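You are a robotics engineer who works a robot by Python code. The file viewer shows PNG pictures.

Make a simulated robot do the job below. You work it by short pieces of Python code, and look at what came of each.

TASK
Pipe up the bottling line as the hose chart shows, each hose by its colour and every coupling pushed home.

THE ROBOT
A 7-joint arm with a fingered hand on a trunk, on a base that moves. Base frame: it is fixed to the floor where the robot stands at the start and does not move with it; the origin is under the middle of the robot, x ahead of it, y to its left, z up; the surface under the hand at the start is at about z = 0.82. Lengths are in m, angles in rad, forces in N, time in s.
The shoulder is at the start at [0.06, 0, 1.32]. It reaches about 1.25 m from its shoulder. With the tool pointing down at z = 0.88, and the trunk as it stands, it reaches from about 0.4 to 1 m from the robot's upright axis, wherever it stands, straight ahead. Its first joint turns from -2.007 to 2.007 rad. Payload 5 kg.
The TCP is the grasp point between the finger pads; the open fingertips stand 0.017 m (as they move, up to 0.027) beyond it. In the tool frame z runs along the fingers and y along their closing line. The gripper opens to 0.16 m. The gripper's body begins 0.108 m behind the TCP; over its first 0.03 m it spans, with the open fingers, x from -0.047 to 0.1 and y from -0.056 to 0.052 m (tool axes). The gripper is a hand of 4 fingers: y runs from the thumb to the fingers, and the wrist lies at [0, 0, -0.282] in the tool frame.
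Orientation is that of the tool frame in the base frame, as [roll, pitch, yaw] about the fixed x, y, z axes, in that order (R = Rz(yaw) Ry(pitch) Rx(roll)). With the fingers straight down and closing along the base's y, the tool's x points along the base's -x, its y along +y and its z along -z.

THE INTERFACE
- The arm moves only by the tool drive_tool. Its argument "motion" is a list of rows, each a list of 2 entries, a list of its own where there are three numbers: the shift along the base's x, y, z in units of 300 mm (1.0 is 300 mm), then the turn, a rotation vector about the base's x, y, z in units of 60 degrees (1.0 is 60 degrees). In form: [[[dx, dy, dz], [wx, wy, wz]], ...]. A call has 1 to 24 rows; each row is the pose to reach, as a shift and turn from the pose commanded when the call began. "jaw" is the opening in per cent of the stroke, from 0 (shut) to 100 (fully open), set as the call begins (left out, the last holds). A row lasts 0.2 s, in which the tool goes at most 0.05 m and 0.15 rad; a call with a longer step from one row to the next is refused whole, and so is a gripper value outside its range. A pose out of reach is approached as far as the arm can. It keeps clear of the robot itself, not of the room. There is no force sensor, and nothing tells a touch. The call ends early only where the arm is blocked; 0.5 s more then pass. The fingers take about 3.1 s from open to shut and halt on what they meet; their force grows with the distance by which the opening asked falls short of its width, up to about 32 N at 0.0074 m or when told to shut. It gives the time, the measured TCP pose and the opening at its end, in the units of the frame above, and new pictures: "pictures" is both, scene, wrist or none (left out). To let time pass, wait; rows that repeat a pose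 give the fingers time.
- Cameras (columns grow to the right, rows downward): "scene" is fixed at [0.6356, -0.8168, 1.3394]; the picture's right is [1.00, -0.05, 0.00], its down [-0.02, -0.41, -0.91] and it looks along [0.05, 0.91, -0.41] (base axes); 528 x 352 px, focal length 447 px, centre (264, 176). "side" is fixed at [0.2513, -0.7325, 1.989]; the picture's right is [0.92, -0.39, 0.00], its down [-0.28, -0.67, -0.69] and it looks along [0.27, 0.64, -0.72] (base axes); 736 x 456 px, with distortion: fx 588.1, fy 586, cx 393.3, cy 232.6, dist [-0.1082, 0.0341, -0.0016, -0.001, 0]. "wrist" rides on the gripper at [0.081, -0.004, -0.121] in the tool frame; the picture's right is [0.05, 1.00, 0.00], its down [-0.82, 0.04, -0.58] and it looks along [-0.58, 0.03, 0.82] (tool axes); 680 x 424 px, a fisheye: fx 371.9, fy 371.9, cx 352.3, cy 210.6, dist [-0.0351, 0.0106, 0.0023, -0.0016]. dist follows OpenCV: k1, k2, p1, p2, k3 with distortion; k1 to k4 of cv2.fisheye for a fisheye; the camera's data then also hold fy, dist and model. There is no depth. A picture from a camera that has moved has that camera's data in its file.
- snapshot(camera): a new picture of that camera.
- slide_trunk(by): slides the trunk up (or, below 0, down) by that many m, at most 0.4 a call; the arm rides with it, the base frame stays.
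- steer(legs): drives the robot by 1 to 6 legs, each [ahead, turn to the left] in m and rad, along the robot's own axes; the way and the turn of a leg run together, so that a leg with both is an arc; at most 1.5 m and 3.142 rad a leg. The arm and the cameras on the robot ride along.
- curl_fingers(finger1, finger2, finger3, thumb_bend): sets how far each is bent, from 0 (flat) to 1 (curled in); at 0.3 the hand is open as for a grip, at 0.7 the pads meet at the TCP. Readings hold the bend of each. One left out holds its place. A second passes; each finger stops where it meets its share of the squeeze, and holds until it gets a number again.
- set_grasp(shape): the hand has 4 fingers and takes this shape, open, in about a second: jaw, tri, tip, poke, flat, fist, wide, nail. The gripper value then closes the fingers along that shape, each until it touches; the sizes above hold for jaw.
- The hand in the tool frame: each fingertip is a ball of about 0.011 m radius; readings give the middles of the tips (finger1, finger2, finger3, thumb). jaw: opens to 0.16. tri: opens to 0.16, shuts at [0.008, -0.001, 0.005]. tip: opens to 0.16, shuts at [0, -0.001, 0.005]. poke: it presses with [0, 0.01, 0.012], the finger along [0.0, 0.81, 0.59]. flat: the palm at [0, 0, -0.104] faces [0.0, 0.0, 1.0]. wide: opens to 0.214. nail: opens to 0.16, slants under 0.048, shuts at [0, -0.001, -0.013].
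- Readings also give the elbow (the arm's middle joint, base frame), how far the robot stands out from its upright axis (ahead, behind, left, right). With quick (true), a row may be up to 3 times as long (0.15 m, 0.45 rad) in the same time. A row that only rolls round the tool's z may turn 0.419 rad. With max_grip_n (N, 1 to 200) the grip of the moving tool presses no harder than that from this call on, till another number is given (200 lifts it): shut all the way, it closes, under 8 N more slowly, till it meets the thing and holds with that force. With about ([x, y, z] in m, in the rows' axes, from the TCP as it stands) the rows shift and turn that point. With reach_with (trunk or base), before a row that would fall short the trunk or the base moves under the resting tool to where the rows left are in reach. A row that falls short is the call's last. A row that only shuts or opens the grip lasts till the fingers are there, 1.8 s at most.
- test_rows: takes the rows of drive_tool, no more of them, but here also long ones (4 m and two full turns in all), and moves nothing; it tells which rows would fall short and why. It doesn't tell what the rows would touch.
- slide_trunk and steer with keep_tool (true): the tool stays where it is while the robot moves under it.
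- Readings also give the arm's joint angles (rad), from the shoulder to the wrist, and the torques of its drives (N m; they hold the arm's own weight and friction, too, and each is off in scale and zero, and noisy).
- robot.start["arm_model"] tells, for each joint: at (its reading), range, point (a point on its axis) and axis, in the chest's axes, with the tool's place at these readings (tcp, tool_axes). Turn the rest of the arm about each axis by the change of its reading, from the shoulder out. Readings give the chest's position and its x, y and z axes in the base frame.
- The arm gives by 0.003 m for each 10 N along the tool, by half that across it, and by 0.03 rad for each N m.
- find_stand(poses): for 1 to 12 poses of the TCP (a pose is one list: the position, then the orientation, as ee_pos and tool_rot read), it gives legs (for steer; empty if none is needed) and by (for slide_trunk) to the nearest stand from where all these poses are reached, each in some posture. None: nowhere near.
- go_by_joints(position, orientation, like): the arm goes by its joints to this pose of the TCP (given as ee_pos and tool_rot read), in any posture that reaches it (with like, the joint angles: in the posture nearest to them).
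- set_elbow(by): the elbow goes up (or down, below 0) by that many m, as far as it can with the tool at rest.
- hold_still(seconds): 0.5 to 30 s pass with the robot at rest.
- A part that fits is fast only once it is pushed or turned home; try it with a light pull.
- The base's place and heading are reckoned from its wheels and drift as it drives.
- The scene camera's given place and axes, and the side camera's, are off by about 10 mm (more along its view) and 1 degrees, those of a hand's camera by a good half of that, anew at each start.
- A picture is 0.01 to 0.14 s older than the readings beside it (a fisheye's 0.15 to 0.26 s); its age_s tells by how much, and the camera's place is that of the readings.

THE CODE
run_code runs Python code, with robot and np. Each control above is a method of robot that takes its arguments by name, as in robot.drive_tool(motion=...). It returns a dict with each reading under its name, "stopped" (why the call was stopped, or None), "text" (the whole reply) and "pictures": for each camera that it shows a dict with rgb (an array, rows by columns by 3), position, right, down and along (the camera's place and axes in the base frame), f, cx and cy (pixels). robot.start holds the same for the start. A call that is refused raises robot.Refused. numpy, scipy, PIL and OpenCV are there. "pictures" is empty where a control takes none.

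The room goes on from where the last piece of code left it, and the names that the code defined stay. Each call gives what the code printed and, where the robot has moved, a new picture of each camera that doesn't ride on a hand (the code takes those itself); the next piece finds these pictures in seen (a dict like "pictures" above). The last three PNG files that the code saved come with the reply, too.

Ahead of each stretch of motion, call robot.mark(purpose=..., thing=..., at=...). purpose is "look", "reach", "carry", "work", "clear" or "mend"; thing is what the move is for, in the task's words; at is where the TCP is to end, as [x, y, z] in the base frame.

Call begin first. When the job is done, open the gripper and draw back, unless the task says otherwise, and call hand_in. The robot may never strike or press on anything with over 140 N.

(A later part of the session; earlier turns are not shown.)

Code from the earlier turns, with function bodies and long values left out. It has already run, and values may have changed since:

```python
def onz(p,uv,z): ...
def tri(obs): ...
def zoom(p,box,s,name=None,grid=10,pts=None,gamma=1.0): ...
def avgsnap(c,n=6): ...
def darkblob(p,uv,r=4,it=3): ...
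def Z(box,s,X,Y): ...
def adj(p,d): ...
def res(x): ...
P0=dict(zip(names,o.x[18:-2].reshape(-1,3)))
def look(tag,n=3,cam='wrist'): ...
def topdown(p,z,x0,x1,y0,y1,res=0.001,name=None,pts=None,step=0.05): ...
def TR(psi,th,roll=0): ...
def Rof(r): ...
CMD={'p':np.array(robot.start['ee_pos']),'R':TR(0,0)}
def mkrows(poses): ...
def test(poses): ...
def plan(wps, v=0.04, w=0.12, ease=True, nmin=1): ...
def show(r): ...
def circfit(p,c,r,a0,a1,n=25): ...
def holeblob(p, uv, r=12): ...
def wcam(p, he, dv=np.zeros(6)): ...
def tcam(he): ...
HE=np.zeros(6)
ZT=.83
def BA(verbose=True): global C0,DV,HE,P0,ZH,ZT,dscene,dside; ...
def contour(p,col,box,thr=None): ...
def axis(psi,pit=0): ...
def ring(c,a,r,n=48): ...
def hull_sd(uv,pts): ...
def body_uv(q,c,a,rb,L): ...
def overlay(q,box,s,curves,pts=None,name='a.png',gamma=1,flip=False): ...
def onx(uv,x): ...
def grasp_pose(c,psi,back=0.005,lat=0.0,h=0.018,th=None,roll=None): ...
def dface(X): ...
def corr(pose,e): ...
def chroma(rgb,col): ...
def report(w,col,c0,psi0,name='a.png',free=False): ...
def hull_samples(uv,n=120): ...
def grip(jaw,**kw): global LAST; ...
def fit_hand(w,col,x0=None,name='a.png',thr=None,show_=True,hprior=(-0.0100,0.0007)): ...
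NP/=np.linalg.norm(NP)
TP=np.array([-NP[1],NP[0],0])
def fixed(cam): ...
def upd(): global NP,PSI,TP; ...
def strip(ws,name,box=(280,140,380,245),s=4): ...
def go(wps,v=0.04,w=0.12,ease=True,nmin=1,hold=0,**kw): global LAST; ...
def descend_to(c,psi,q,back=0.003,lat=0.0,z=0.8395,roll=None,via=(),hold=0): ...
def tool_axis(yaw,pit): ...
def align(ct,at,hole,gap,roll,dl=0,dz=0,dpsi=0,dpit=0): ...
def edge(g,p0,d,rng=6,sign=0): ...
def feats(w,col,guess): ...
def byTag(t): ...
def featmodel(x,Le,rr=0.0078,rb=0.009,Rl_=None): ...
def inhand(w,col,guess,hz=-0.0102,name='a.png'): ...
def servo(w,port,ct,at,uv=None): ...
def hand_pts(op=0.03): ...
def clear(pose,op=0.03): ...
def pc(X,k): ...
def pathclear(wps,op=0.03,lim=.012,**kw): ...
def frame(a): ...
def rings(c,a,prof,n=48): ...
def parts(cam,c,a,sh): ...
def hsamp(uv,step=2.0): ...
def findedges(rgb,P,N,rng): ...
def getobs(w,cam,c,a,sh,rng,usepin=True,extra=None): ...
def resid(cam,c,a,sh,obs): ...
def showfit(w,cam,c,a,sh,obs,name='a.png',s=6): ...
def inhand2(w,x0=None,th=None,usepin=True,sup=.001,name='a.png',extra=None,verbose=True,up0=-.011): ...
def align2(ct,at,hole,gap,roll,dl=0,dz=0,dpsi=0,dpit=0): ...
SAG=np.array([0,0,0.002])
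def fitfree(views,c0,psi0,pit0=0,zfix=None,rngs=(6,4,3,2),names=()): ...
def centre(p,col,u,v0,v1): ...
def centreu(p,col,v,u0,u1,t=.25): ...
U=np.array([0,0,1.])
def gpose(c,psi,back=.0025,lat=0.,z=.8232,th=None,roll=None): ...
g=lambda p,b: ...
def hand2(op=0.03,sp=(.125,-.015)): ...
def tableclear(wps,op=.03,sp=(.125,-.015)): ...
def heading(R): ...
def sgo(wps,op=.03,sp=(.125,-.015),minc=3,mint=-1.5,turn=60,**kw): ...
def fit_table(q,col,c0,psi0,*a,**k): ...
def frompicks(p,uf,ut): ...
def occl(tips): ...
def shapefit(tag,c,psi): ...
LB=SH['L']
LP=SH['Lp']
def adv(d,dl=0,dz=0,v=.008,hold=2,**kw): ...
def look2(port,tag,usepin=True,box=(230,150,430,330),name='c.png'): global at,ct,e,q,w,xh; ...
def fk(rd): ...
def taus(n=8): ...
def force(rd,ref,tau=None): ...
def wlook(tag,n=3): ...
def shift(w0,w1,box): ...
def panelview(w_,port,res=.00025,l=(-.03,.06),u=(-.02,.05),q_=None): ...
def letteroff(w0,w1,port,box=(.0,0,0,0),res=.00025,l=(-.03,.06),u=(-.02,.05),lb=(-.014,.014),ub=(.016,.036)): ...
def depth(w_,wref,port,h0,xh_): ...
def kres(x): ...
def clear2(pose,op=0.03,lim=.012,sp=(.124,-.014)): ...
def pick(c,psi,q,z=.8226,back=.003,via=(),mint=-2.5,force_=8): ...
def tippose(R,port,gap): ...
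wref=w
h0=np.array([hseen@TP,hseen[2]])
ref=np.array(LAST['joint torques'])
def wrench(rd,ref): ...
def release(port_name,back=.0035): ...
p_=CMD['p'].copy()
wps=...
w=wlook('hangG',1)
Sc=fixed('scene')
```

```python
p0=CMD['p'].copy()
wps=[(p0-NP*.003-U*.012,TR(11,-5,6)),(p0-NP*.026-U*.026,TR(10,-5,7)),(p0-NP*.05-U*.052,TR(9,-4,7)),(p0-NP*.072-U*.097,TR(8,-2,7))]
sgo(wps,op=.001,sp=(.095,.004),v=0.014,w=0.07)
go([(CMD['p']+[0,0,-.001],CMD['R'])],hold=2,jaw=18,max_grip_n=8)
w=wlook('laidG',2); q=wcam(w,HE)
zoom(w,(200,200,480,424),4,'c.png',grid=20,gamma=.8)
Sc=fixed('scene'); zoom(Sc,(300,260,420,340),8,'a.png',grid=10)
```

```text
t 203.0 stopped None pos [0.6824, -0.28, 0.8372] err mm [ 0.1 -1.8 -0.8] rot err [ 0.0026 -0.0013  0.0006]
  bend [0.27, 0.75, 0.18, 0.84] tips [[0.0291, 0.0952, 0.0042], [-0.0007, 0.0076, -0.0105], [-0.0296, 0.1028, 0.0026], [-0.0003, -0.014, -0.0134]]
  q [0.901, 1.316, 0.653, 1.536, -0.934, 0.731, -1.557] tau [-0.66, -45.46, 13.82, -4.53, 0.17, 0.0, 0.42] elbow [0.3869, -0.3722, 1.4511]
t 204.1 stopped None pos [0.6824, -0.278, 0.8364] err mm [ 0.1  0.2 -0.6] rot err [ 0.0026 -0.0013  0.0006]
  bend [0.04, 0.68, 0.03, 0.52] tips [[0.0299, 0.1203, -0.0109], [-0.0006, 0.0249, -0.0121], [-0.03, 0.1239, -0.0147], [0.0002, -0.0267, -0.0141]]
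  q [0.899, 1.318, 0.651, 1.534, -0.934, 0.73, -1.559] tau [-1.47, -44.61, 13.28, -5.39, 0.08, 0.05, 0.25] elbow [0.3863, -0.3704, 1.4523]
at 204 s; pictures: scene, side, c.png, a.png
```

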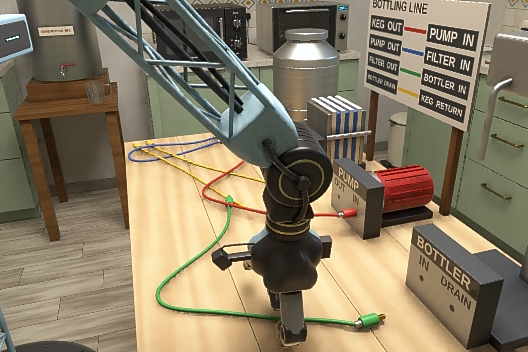

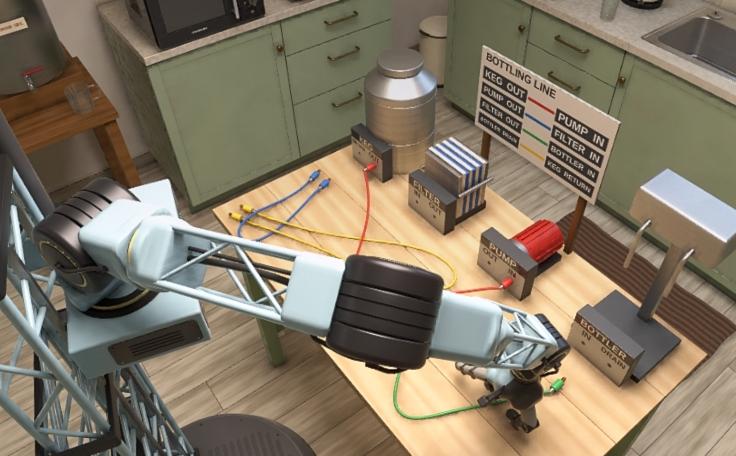

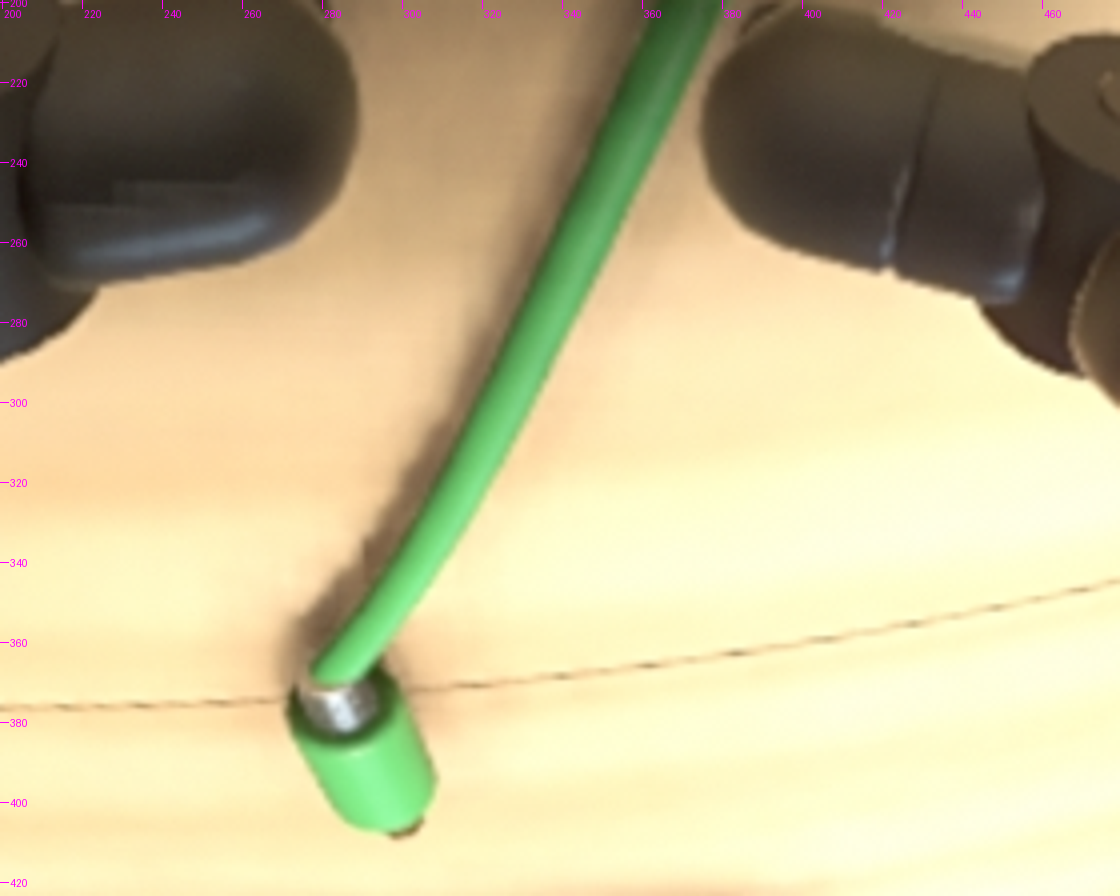

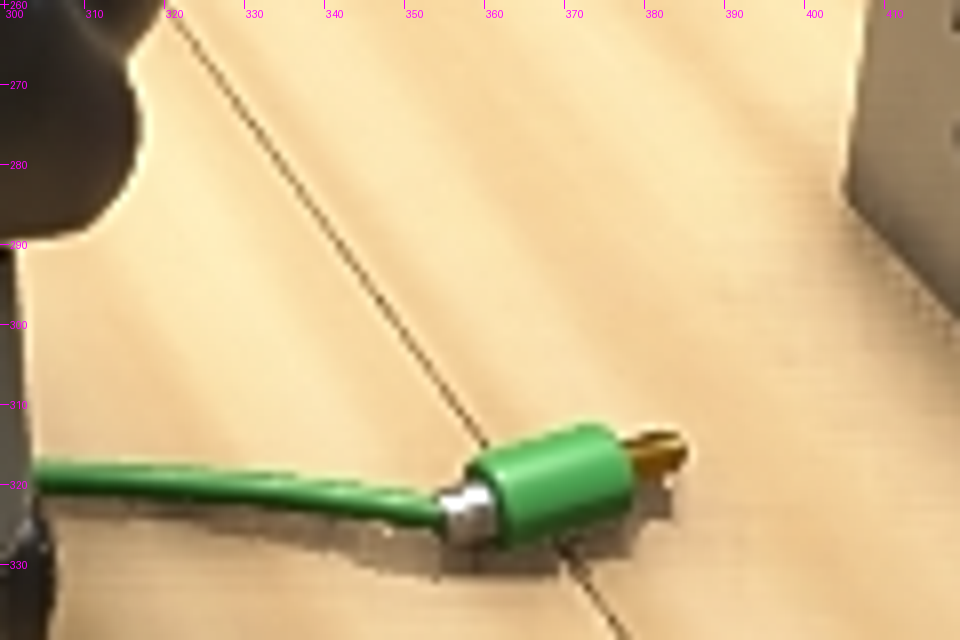

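```python
c0,psi0,L_=frompicks(Sc,(355,324),(385,315.5)); print(c0,psi0,L_)
x=fitfree([(Sc,Sc)],c0,psi0,zfix=ZT+.009); print(x); c0=x[:3]; psi0=x[3]
assert abs(psi0-20)<20
TH=8; ROLL=1.8
robot.mark(purpose='reach',thing='green hose coupling',at=[float(c0[0]),float(c0[1]),0.823])
sgo([(CMD['p']+[0.02,0,0.018],TR(11,1,6)),gpose(c0,psi0,z=.851)],v=0.028,w=0.1,hold=2)
def locate(tag,col,c,psi,span=.0075):
    global w,q
    w=wlook(tag); q=wcam(w,HE)
    c,a_,rb,L_,psi_,e_,pts=fit_table(q,col,c,psi,False,span=span)
    x=fitfree([(w,q)],c,psi_,zfix=ZT+.009,rngs=(4,3,2),names=['a.png']); print('plug',np.round(x,4),'score',round(e_,2),'tcp-cmd',np.round(q['tcp']-CMD['p'],4))
    zoom(w,(0,0,680,424),1.6,'c.png',grid=50,gamma=.8); return x[:3],x[3]
c0,psi0=locate('aboveG2','green',c0,psi0)
```

```text
[ 0.823  -0.2864  0.8294] 17.08352398925936 0.05429251029129412
[ 0.8226 -0.286   0.8294 16.4858  0.007 ]
t 206.1 stopped None pos [0.8218, -0.2825, 0.8507] err mm [ 0.4  1.9 -0.3] rot err [-0.0018  0.0021 -0.0019]
  bend [0.02, 0.68, 0.02, 0.53] tips [[0.0301, 0.1241, -0.0149], [-0.0006, 0.0249, -0.0121], [-0.03, 0.1239, -0.0147], [-0.0006, -0.0284, -0.0144]]
  q [0.803, 1.393, 0.719, 1.283, -0.979, 0.716, -1.702] tau [-0.61, -48.12, 15.24, -6.19, -0.05, -0.31, 0.31] elbow [0.4254, -0.339, 1.4187]
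plug [ 0.8208 -0.2828  0.8296 17.1674  0.1735] score 1.22 tcp-cmd [-0.0001  0.0006 -0.0009]
at 206 s; pictures: scene, side, a.png, c.png
```

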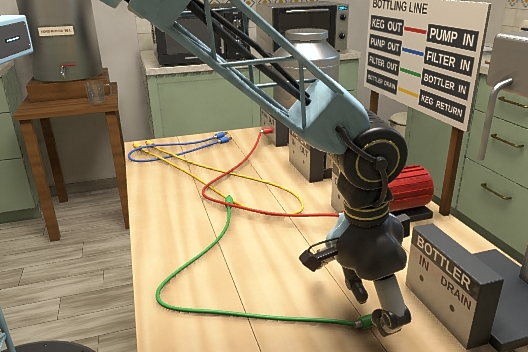

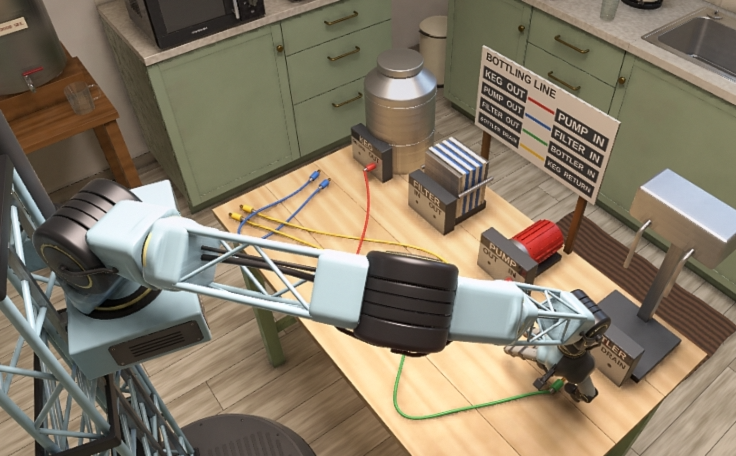

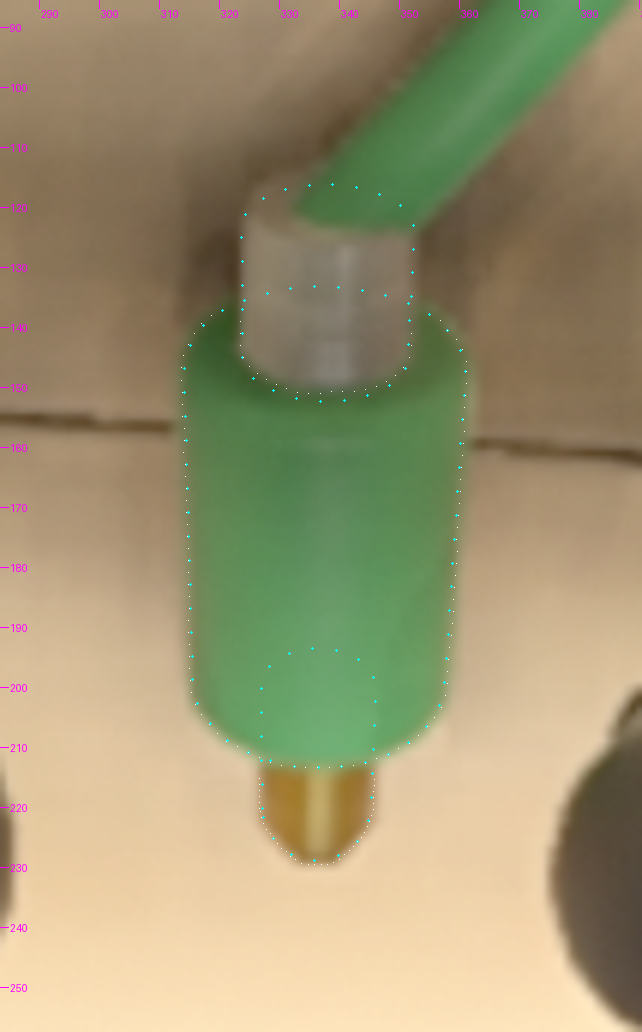

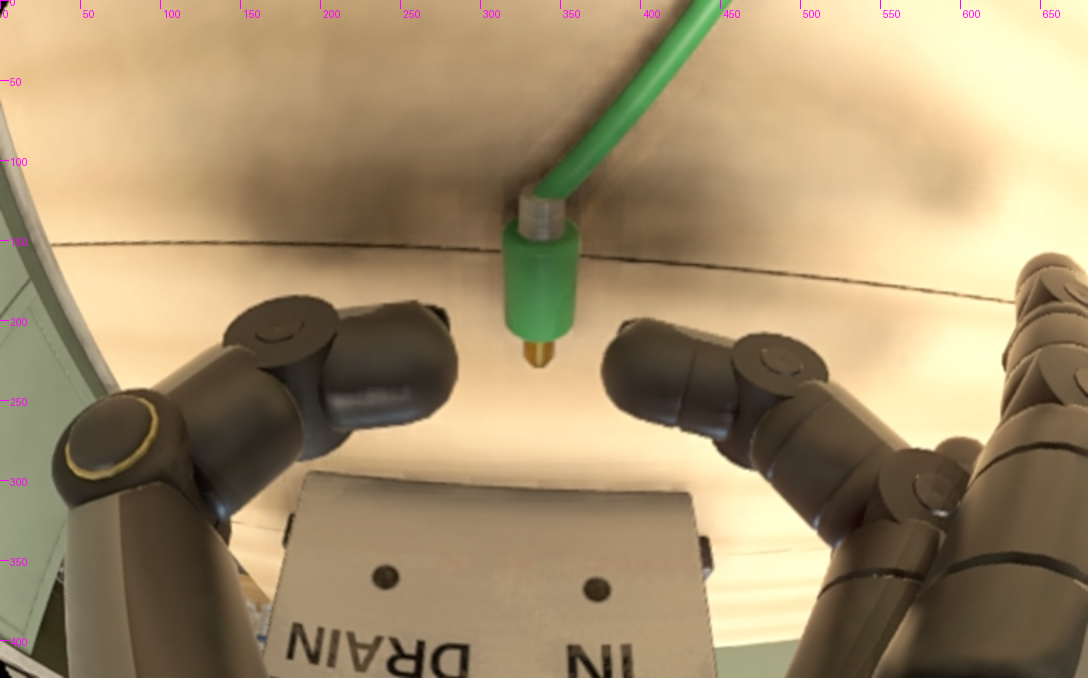

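```python
w0=pick(c0,psi0,q,back=.004)
PORT='bot_in'; RO=-7
robot.mark(purpose='carry',thing='green hose coupling to BOTTLER IN',at=[float(k) for k in P0[PORT]-NP*.017-U*.009])
go([(CMD['p']+[0,0,.018],TR(psi0,TH,3)),(CMD['p']+[0.008,0.008,.04],TR(psi0,TH,2))],v=0.012,w=0.06,hold=1)
w=wlook('liftG2'); inhand2(w0,x0=[.001,-.001,.009,0,0],sup=.001,name=None)
ct,at,xh=inhand2(w,x0=[.001,-.001,.0095,0,0],sup=.0006,name=None)
print(clear2(align2(ct,at,P0[PORT],-LP-.001,RO),op=.011))
pA=align2(ct,at,P0[PORT],0.024,RO)
sgo([(pA[0]+SAG*.8,pA[1])],op=.011,sp=(.095,.005),v=0.012,w=0.05,nmin=7,max_grip_n=22)
LAST=robot.curl_fingers(finger1=0,finger3=0); show(LAST)
w=wlook('preBotIn'); ct,at,xh=inhand2(w,xh,sup=.0006,name=None)
e,a,q=servo(w,PORT,ct,at)
zoom(w,(200,130,470,360),4.5,'c.png',grid=20,gamma=.6)
```

```text
near: {} table: {'f2': 1.9, 'thumb': -0.0, 'f1': 3.8}
t 207.2 stopped None pos [0.8192, -0.2835, 0.8207] err mm [ 1.  -1.3 -1.9] rot err [0.0004 0.0017 0.0005]
  bend [0.02, 0.68, 0.02, 0.53] tips [[0.0301, 0.1241, -0.0149], [-0.0006, 0.0249, -0.0121], [-0.03, 0.1239, -0.0147], [-0.0006, -0.0284, -0.0144]]
  q [0.794, 1.431, 0.703, 1.262, -0.988, 0.695, -1.721] tau [-1.82, -49.28, 15.55, -6.84, 0.09, -0.33, 0.2] elbow [0.4313, -0.3375, 1.3969]
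t 208.7 stopped None pos [0.8188, -0.2836, 0.8224] err mm [ 0.6 -1.4 -0.2] rot err [0.0004 0.0017 0.0045]
  bend [0.08, 0.73, 0.1, 0.56] tips [[0.0299, 0.1164, -0.0077], [-0.0004, 0.0148, -0.0133], [-0.03, 0.1158, -0.0075], [-0.0001, -0.0212, -0.0152]]
  q [0.794, 1.431, 0.705, 1.262, -0.986, 0.695, -1.723] tau [0.35, -47.85, 13.76, -6.92, 0.06, -0.37, 0.22] elbow [0.4313, -0.3375, 1.3969]
  width 0.0144
t 210.0 stopped None pos [0.8269, -0.2748, 0.8605] err mm [ 0.7 -0.6 -2.1] rot err [0.0009 0.005  0.0032]
  bend [0.23, 0.73, 0.27, 0.56] tips [[0.0297, 0.0992, 0.0035], [-0.0002, 0.0147, -0.0118], [-0.0303, 0.0946, 0.0047], [0.0005, -0.0213, -0.0135]]
  q [0.799, 1.395, 0.742, 1.279, -0.983, 0.738, -1.709] tau [0.25, -48.3, 14.57, -6.58, 0.2, -0.22, 0.27] elbow [0.4265, -0.3352, 1.4201]
in hand fwd,left,up [-0.  -0.5  8. ] yaw 0.4 pitch 0.3 tip [30.2 -0.3  8.1] res 0.20 [103, 33, 32]
in hand fwd,left,up [ 1.3 -1.8 10.2] yaw -0.1 pitch 0.5 tip [31.5 -1.8 10.4] res 0.20 [44, 31, 32]
{'bot/f2': 4.8, 'bot/f3': 5.8, 'bot/thumb': 2.6}
near: {} table: {'f1': 2.1}
t 211.9 stopped None pos [0.8696, -0.2461, 0.8535] err mm [ 0.9 -1.5 -2.4] rot err [ 0.0003 -0.0062  0.0017]
  bend [0.27, 0.73, 0.27, 0.57] tips [[0.0302, 0.0951, 0.0043], [-0.0002, 0.0147, -0.0118], [-0.0305, 0.0948, 0.0038], [-0.0002, -0.0198, -0.0149]]
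  q [0.621, 1.361, 0.602, 1.25, -1.077, 0.667, -1.466] tau [-1.0, -50.41, 12.31, -6.77, -0.24, -0.2, 0.27] elbow [0.4772, -0.2686, 1.4317]
t 212.8 stopped None pos [0.8695, -0.2464, 0.8536] err mm [ 0.8 -1.8 -2.3] rot err [ 0.0003 -0.0062  0.0017]
  bend [0.04, 0.73, 0.06, 0.57] tips [[0.03, 0.1219, -0.0133], [-0.0002, 0.0147, -0.0118], [-0.0297, 0.1199, -0.0123], [-0.0002, -0.0198, -0.0149]]
  q [0.621, 1.361, 0.602, 1.251, -1.079, 0.665, -1.466] tau [-0.93, -50.31, 12.71, -7.08, -0.11, -0.38, 0.2] elbow [0.4748, -0.267, 1.4326]
in hand fwd,left,up [ 1.1 -1.7 10.2] yaw -0.2 pitch 0.4 tip [31.3 -1.8 10.4] res 0.21 [40, 31, 32]
hole px [331.0365 311.2558] vs map mm [ 0.7 -1.2] | tip: gap 23.5 left -2.4 up 0.8 | yaw 0.0 pitch 0.1
at 213 s; pictures: scene, side, c.png
```

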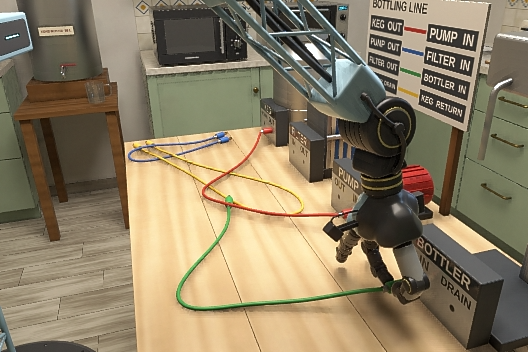

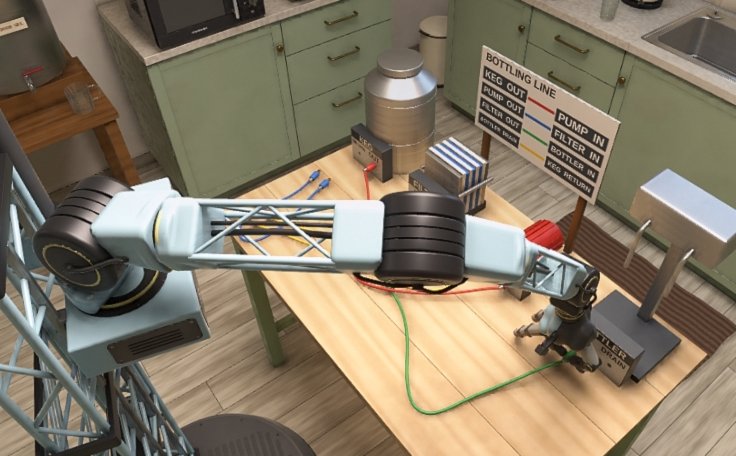

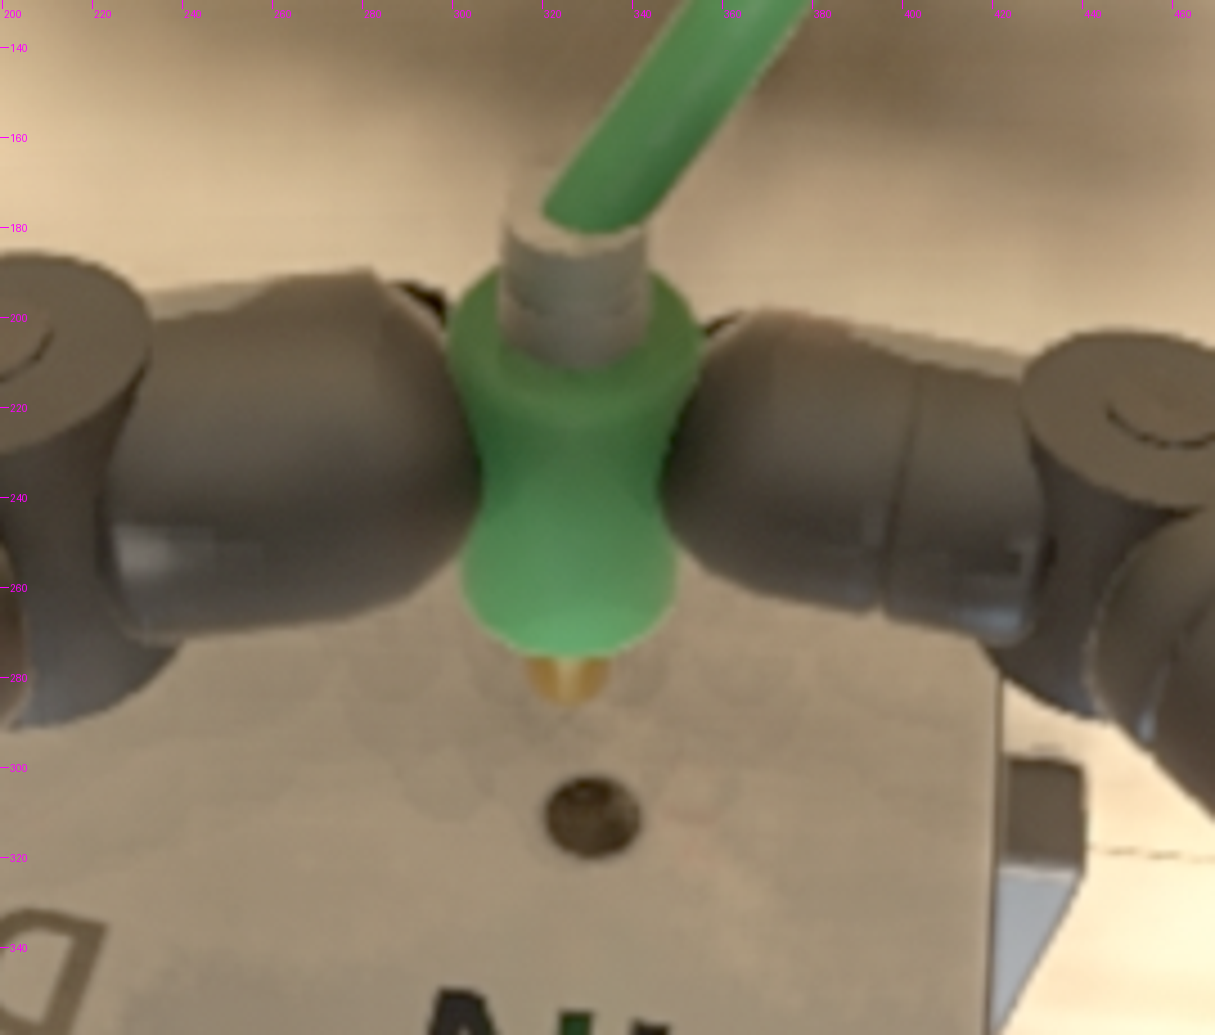

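```python
def approach(port,e,q_,w_,bias=.0005):
    global wref,h0,ref
    wref=w_; hs=q_['tcp']+q_['Rtool']@(ct+at*(LB/2+LP))-e-P0[port]; h0=np.array([hs@TP,hs[2]])
    upr=np.cross(NP,CMD['R'][:,1]); upr/=np.linalg.norm(upr)
    d=-e+upr*bias-NP*.003
    go([(CMD['p']+d,CMD['R'])],v=.008,hold=2); ref=np.array(LAST['joint torques'])
    return check(port)
def check(port):
    look2(port,'gap3_'+port); off,sc=letteroff(wref,w,port); e2=e-TP*(h0+off)[0]-U*(h0+off)[1]
    print('pin vs seen hole: gap %.1f left %.1f up %.1f (match %.2f)'%(-e2@NP*1000,e2@TP*1000,e2[2]*1000,sc)); return e2
def pushin(port,e2,dl=0,dz=0):
    adv(0.008-e2@NP,dl=dl*.3,dz=dz*.3,v=.0035,hold=1); F=force(LAST,ref); print('F',F)
    if not(-1<F[0]<8 and np.abs(F[1:]).max()<4.5): print('not entering?'); look2(port,'stuck',usepin=False); return
    adv(0.0142,dl=dl*.7,dz=dz*.7,v=.0035); print('F',force(LAST,ref))
    look2(port,'in_'+port,usepin=False); return depth(w,wref,port,h0,xh)
robot.mark(purpose='work',thing='green hose coupling into BOTTLER IN',at=[float(k) for k in align2(ct,at,P0[PORT],-LP,RO)[0]])
e2=approach(PORT,e,q,w)
if abs(e2@TP)<.0012 and -.001<e2[2]<.0018: d=pushin(PORT,e2)
```

```text
t 214.1 stopped None pos [0.8884, -0.2375, 0.854] err mm [ 0.5 -0.4 -1.6] rot err [ 0.0003 -0.0062  0.0017]
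  bend [0.0, 0.73, 0.04, 0.57] tips [[0.0301, 0.1276, -0.0162], [-0.0002, 0.0147, -0.0118], [-0.0297, 0.1219, -0.0133], [-0.0002, -0.0198, -0.0149]]
  q [0.595, 1.388, 0.614, 1.183, -1.058, 0.696, -1.492] tau [-0.65, -50.66, 11.05, -7.43, -0.27, -0.47, 0.29] elbow [0.4872, -0.2584, 1.4187]
in hand fwd,left,up [ 0.7 -1.7 10.7] yaw -0.3 pitch 0.7 tip [30.9 -1.9 11. ] res 0.21 [40, 32, 31]
by map: gap 3.9 left 2.4 up -0.2
pin vs seen hole: gap 3.9 left 0.7 up 0.7 (match 0.91)
t 215.4 stopped None pos [0.8991, -0.2352, 0.8541] err mm [-0.3 -1.2 -1.5] rot err [ 0.0006 -0.0072  0.0017]
  bend [0.0, 0.73, 0.04, 0.57] tips [[0.0301, 0.1276, -0.0162], [-0.0002, 0.0147, -0.0118], [-0.0297, 0.1219, -0.0133], [-0.0002, -0.0198, -0.0149]]
  q [0.583, 1.4, 0.623, 1.15, -1.047, 0.712, -1.508] tau [-2.52, -51.17, 13.98, -8.36, -0.15, -1.31, 0.21] elbow [0.4879, -0.2533, 1.4142]
F [3.  1.  0.6]
t 217.1 stopped None pos [0.9068, -0.2341, 0.854] err mm [-6.4 -3.6 -1.6] rot err [-0.0009 -0.0056  0.0005]
  bend [0.0, 0.73, 0.04, 0.57] tips [[0.0301, 0.1276, -0.0162], [0.0003, 0.0146, -0.013], [-0.0297, 0.1219, -0.0133], [-0.0002, -0.0198, -0.0149]]
  q [0.578, 1.405, 0.639, 1.122, -1.044, 0.738, -1.522] tau [-6.02, -55.58, 19.95, -10.93, -0.65, -6.14, 0.29] elbow [0.4924, -0.2515, 1.4045]
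F [20.4 -1.3 -3.5]
in hand fwd,left,up [ 0.5 -1.4 10.4] yaw -0.8 pitch 1.6 tip [30.7 -1.9 11.3] res 0.18 [42, 0, 31]
by map: gap -14.5 left 1.3 up 1.4
body front to panel -0.5 mm (ray shift -2.4, match 0.74)
at 217 s; pictures: scene, side, c.png
```

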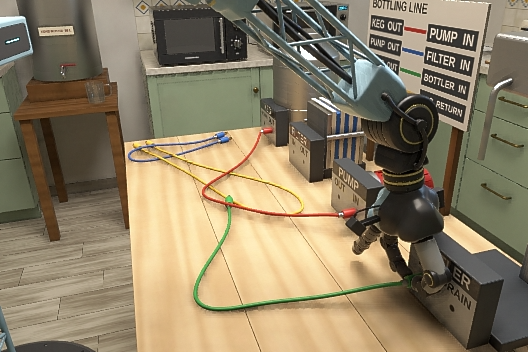

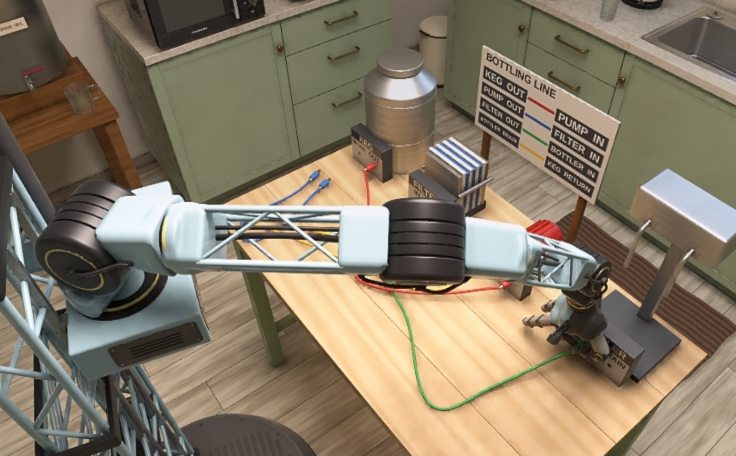

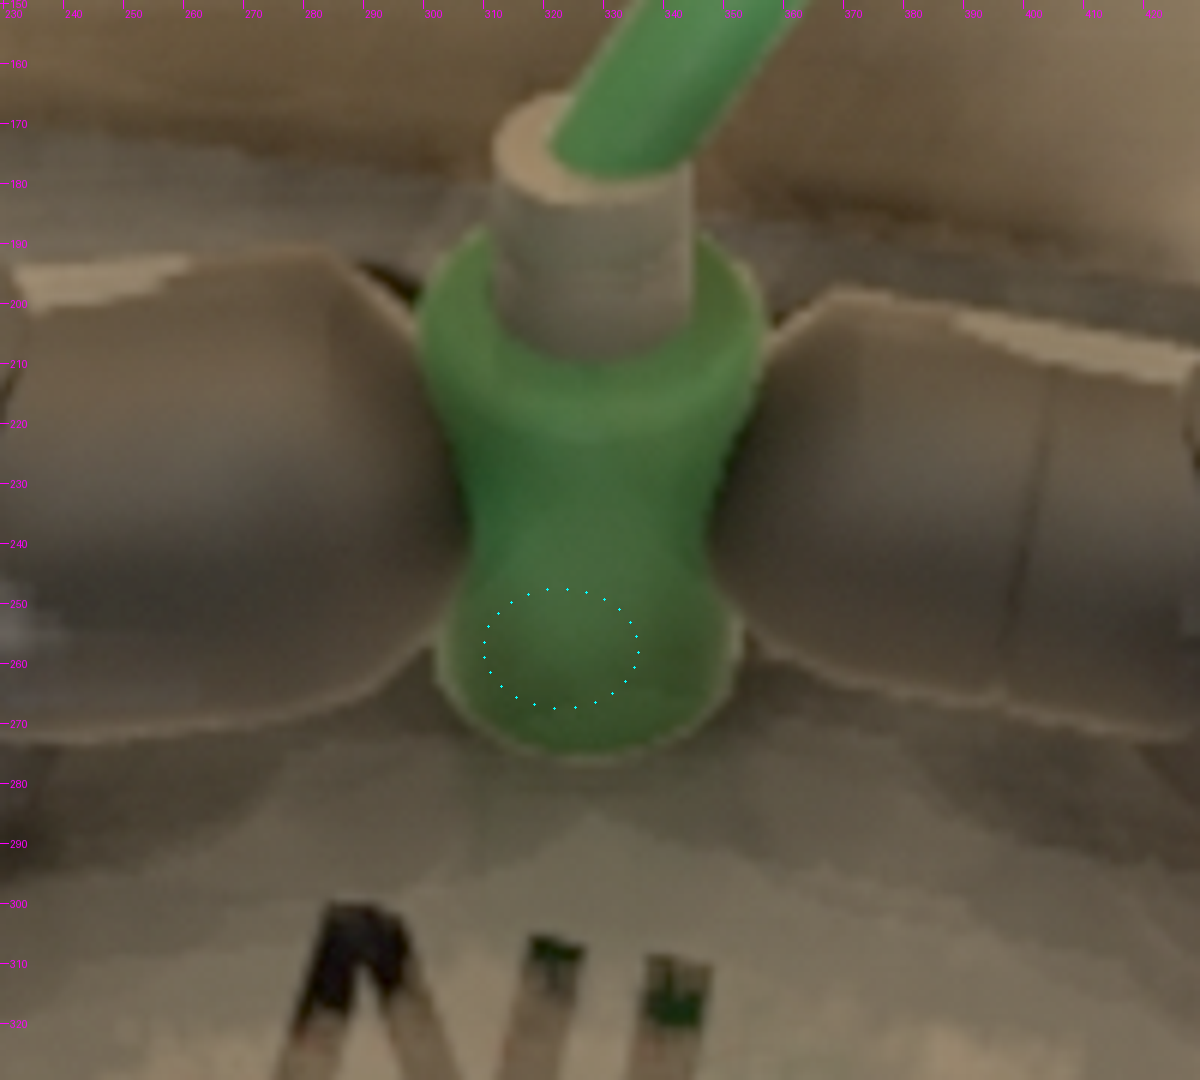

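```python
print(wrench(LAST,ref)); wprev=w
adv(-0.0098,v=.005); print('F',force(LAST,ref))
w=wlook('pullG2'); depth(w,wref,PORT,h0,xh)
print('panel shift px',shift(wprev,w,(272,295,352,345)),'plug',shift(wprev,w,(305,170,350,215)))
```

```text
(array([14.1,  0.4, -1. ]), array([-0.24, -1.75,  0.21]))
t 218.0 stopped None pos [0.9053, -0.2333, 0.8548] err mm [ 1.6 -0.4 -0.8] rot err [ 0.0009 -0.0009  0.0049]
  bend [0.0, 0.73, 0.04, 0.57] tips [[0.0301, 0.1276, -0.0162], [0.0002, 0.015, -0.0119], [-0.0297, 0.1219, -0.0133], [-0.0002, -0.0198, -0.0149]]
  q [0.579, 1.4, 0.637, 1.129, -1.04, 0.738, -1.524] tau [-1.36, -48.7, 11.52, -7.02, -0.14, -0.47, 0.23] elbow [0.4915, -0.25, 1.4087]
F [ 0.3  0.6 -1.7]
body front to panel 0.2 mm (ray shift -4.0, match 0.74)
panel shift px [-0.82  0.35] plug [-0.07  1.17]
at 218 s; pictures: scene, side
```

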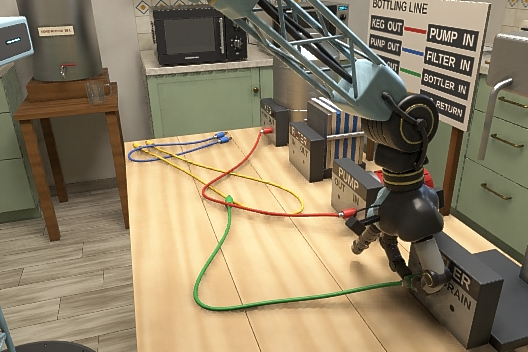

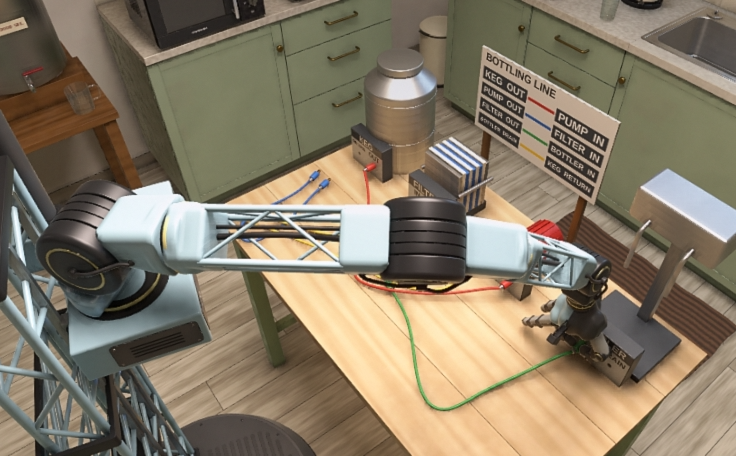

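```python
wprev=w
adv(-0.0026,v=.005); print('F',force(LAST,ref))
w=wlook('pullG2b'); depth(w,wref,PORT,h0,xh)
print('panel shift px',shift(wprev,w,(272,295,352,345)),'plug',shift(wprev,w,(305,170,350,215)))
Sc=fixed('scene'); Sd=fixed('side'); zoom(Sc,(190,170,280,230),12,'a.png')
```

```text
t 218.7 stopped None pos [0.9049, -0.2333, 0.855] err mm [ 3.7  0.3 -0.6] rot err [ 0.0009 -0.0009  0.0049]
  bend [0.0, 0.73, 0.04, 0.57] tips [[0.0301, 0.1276, -0.0162], [0.0002, 0.015, -0.0119], [-0.0297, 0.1219, -0.0133], [-0.0002, -0.0198, -0.0149]]
  q [0.579, 1.398, 0.635, 1.133, -1.04, 0.738, -1.522] tau [0.33, -48.15, 8.78, -6.04, 0.04, 1.71, 0.03] elbow [0.4915, -0.25, 1.4087]
F [-7.8  1.6  1.6]
body front to panel 0.2 mm (ray shift -4.1, match 0.75)
panel shift px [-0.13  0.18] plug [0.07 0.38]
at 219 s; pictures: scene, side, a.png
```

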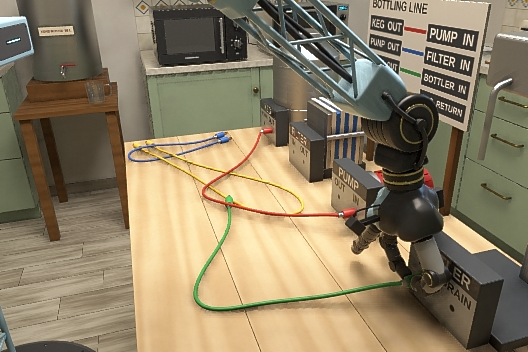

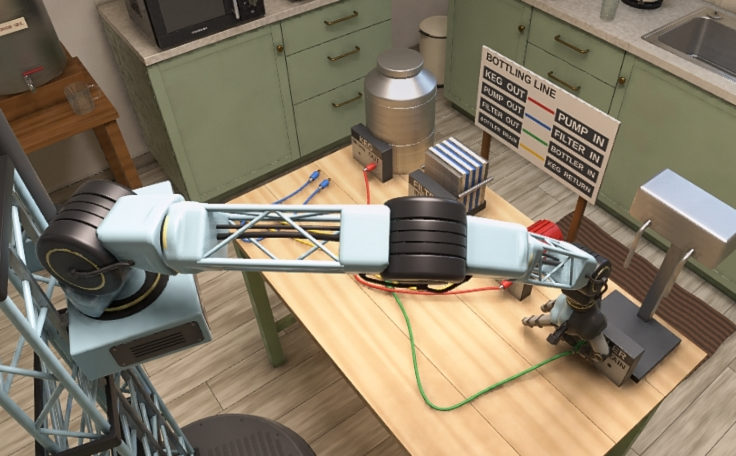

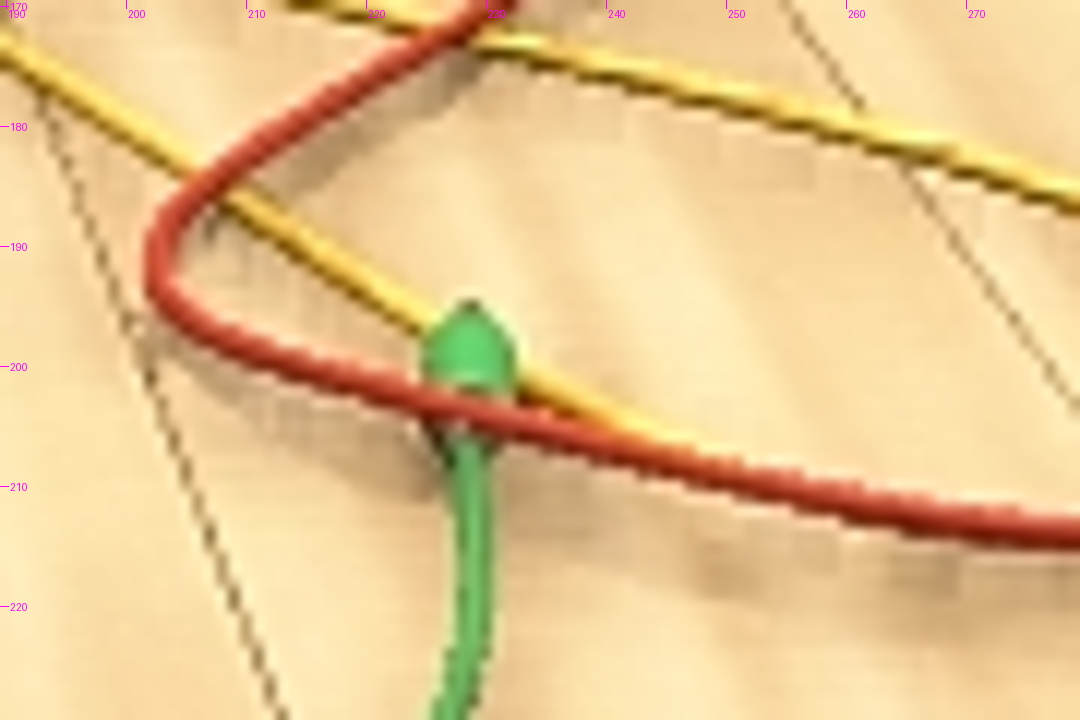

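```python
release('green hose coupling in BOTTLER IN',back=-.003)
TH=3; ROLL=2.0
R_=CMD['R']; p_=CMD['p'].copy()
pts_=np.array([onz(Sc,centreu(Sc,'green',v,215,240,t=.05),ZT+.0035) for v in (212,218,224,229)]); print(np.round(pts_,3))
gh=np.array([np.interp(0.0,pts_[::-1,1],pts_[::-1,0]),0.0,0]); psg=88
wps=[(p_-NP*.005+[0,0,.008],R_),(p_-NP*.016+[0,0,.032],R_),(p_-NP*.09+[0,.02,.055],TR(30,6,0)),(np.array([0.64,-0.05,0.895]),TR(78,3,2)),gpose(gh,psg,back=0,z=.851)]
robot.mark(purpose='reach',thing='green hose',at=[float(gh[0]),0.0,0.823])
sgo(wps,minc=1.0,turn=130,v=0.033,w=0.12,hold=2)
w=wlook('aboveG1hose'); q=wcam(w,HE)
lw=np.array([onz(q,centreu(w,'green',v,290,380,t=.05),ZT+.0035) for v in (100,130,160,190,220)]); print(np.round(lw,4))
zoom(w,(0,0,680,424),1.6,'c.png',grid=50,gamma=.8)
Sc=fixed('scene'); zoom(Sc,(380,250,460,310),10,'a.png')
```

```text
t 219.8 stopped None pos [0.9052, -0.2332, 0.8535] err mm [ 1.1 -0.4 -2.1] rot err [0.0001 0.002  0.0019]
  bend [0.0, 0.7, 0.04, 0.52] tips [[0.0301, 0.1258, -0.0158], [-0.0001, 0.0225, -0.0125], [-0.0297, 0.1219, -0.0133], [0.0003, -0.0266, -0.0149]]
  q [0.579, 1.401, 0.635, 1.127, -1.038, 0.74, -1.525] tau [-0.7, -51.0, 12.81, -7.79, -0.12, -0.38, 0.19] elbow [0.4909, -0.2518, 1.4061]
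[[0.594 0.086 0.824]
 [0.596 0.058 0.824]
 [0.595 0.032 0.824]
 [0.592 0.011 0.824]]
near: {'bot/thumb': (10.7, [0.9, -0.234, 0.862])} table: {}
t 223.3 stopped None pos [0.5903, 0.0001, 0.849] err mm [-0.  -0.6 -2. ] rot err [ 0.0056 -0.0016  0.0015]
  bend [0.01, 0.68, 0.01, 0.53] tips [[0.0305, 0.1243, -0.0152], [-0.0003, 0.0249, -0.0123], [-0.03, 0.125, -0.0147], [0.0001, -0.0275, -0.0135]]
  q [0.627, 1.211, 0.689, 2.021, -1.478, 0.597, -1.958] tau [0.02, -37.85, 13.7, -2.93, 0.17, -0.01, 0.19] elbow [0.4633, -0.2573, 1.5008]
[[ 0.5821 -0.0319  0.8239]
 [ 0.5855 -0.0191  0.8239]
 [ 0.5887 -0.0053  0.8239]
 [ 0.5919  0.0099  0.8239]
 [ 0.5944  0.0269  0.8239]]
at 223 s; pictures: scene, side, c.png, a.png
```

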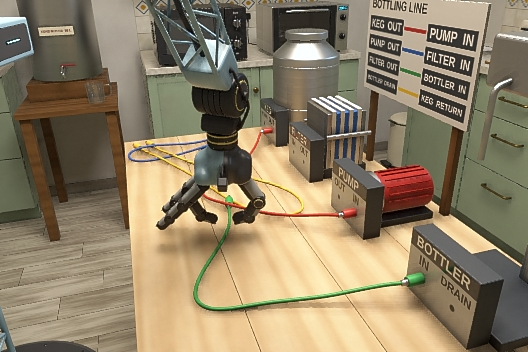

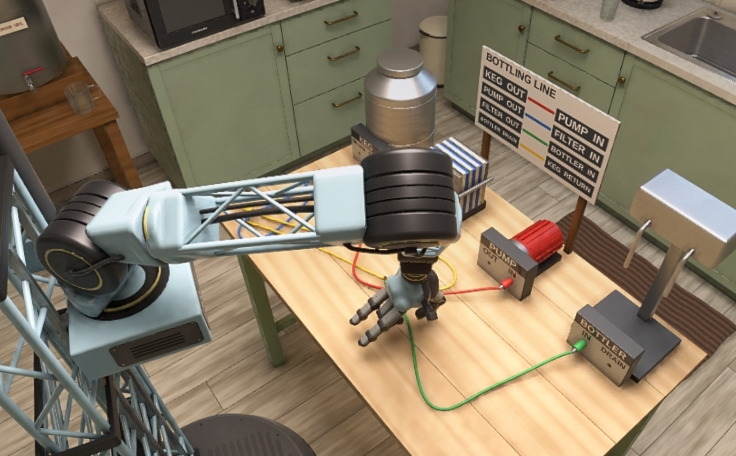

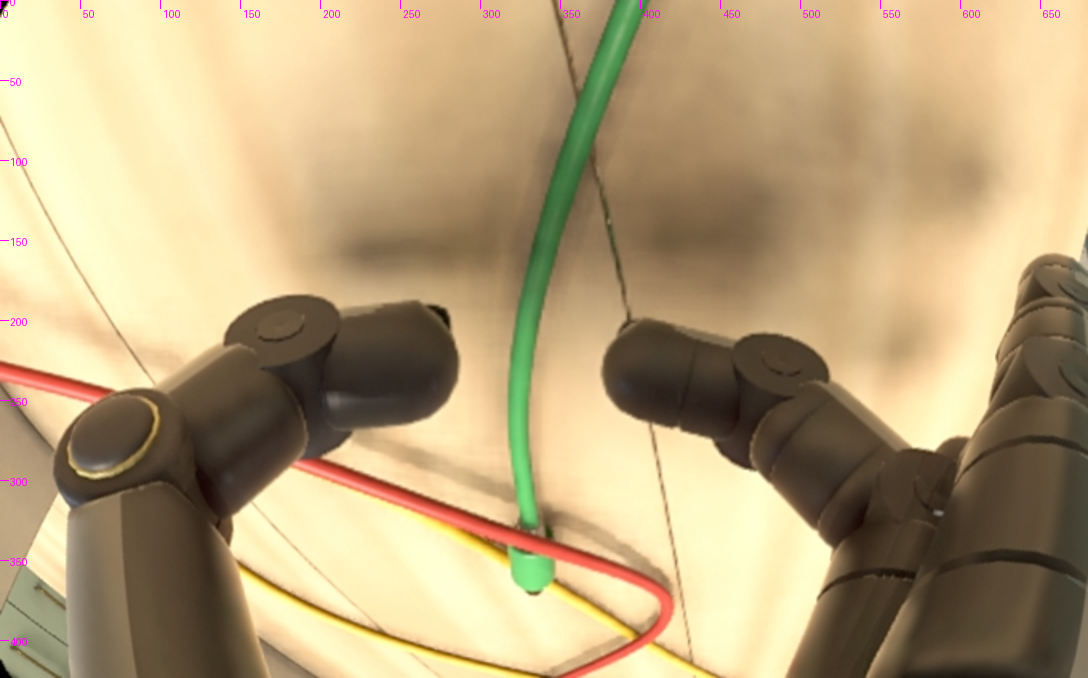

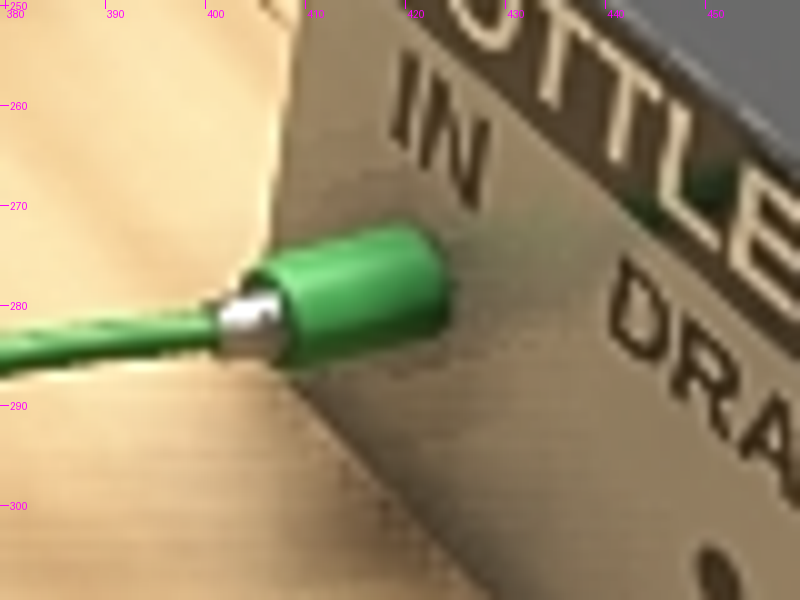

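```python
w0=pick(np.array([0.5898,0.0,0]),80,q,z=.8222,back=0,force_=10)
robot.mark(purpose='carry',thing='green hose',at=[0.60,-0.15,0.835])
p_=CMD['p'].copy()
sgo([(p_+[0.004,-0.006,0.008],TR(80,3,5)),(p_+[0.018,-0.05,0.013],TR(80,3,7)),(np.array([0.595,-0.145,0.835]),TR(76,3,7))],op=.001,v=0.014,w=0.06,hold=2)
w=wlook('dragG1'); q=wcam(w,HE)
zoom(w,(0,0,680,424),1.6,'c.png',grid=50,gamma=.8)
```

```text
near: {} table: {'f2': 1.7, 'thumb': -0.4}
t 224.5 stopped None pos [0.5879, 0.0008, 0.8215] err mm [ 0.1 -0.9 -0.7] rot err [-0.002   0.002  -0.0008]
  bend [0.01, 0.68, 0.01, 0.53] tips [[0.0305, 0.1243, -0.0152], [-0.0003, 0.0249, -0.0123], [-0.03, 0.125, -0.0147], [0.0001, -0.0275, -0.0135]]
  q [0.595, 1.246, 0.642, 1.998, -1.532, 0.562, -1.77] tau [-0.59, -39.48, 13.14, -1.93, 0.22, -0.08, 0.3] elbow [0.4787, -0.2489, 1.4826]
t 226.4 stopped None pos [0.5882, 0.0011, 0.8234] err mm [ 0.4 -0.6  1.2] rot err [-0.002   0.002  -0.0008]
  bend [0.01, 0.75, 0.01, 0.61] tips [[0.0305, 0.1243, -0.0152], [-0.0003, 0.0074, -0.0094], [-0.03, 0.125, -0.0147], [0.0002, -0.0135, -0.012]]
  q [0.595, 1.244, 0.644, 2.0, -1.531, 0.562, -1.772] tau [-0.83, -35.52, 11.51, -2.06, 0.1, -0.08, 0.27] elbow [0.4757, -0.2502, 1.486]
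  width 0.0
t 229.6 stopped None pos [0.5949, -0.1445, 0.834] err mm [-0.1  0.5 -1. ] rot err [ 0.0028  0.0026 -0.0003]
  bend [0.27, 0.75, 0.27, 0.84] tips [[0.0296, 0.094, 0.0052], [-0.0003, 0.0074, -0.0094], [-0.0295, 0.0944, 0.0052], [-0.0003, -0.0133, -0.0131]]
  q [0.855, 1.269, 0.691, 1.874, -1.25, 0.682, -2.239] tau [-1.66, -40.3, 13.34, -3.3, 0.13, 0.22, 0.2] elbow [0.4, -0.3485, 1.4717]
at 230 s; pictures: scene, side, c.png
```

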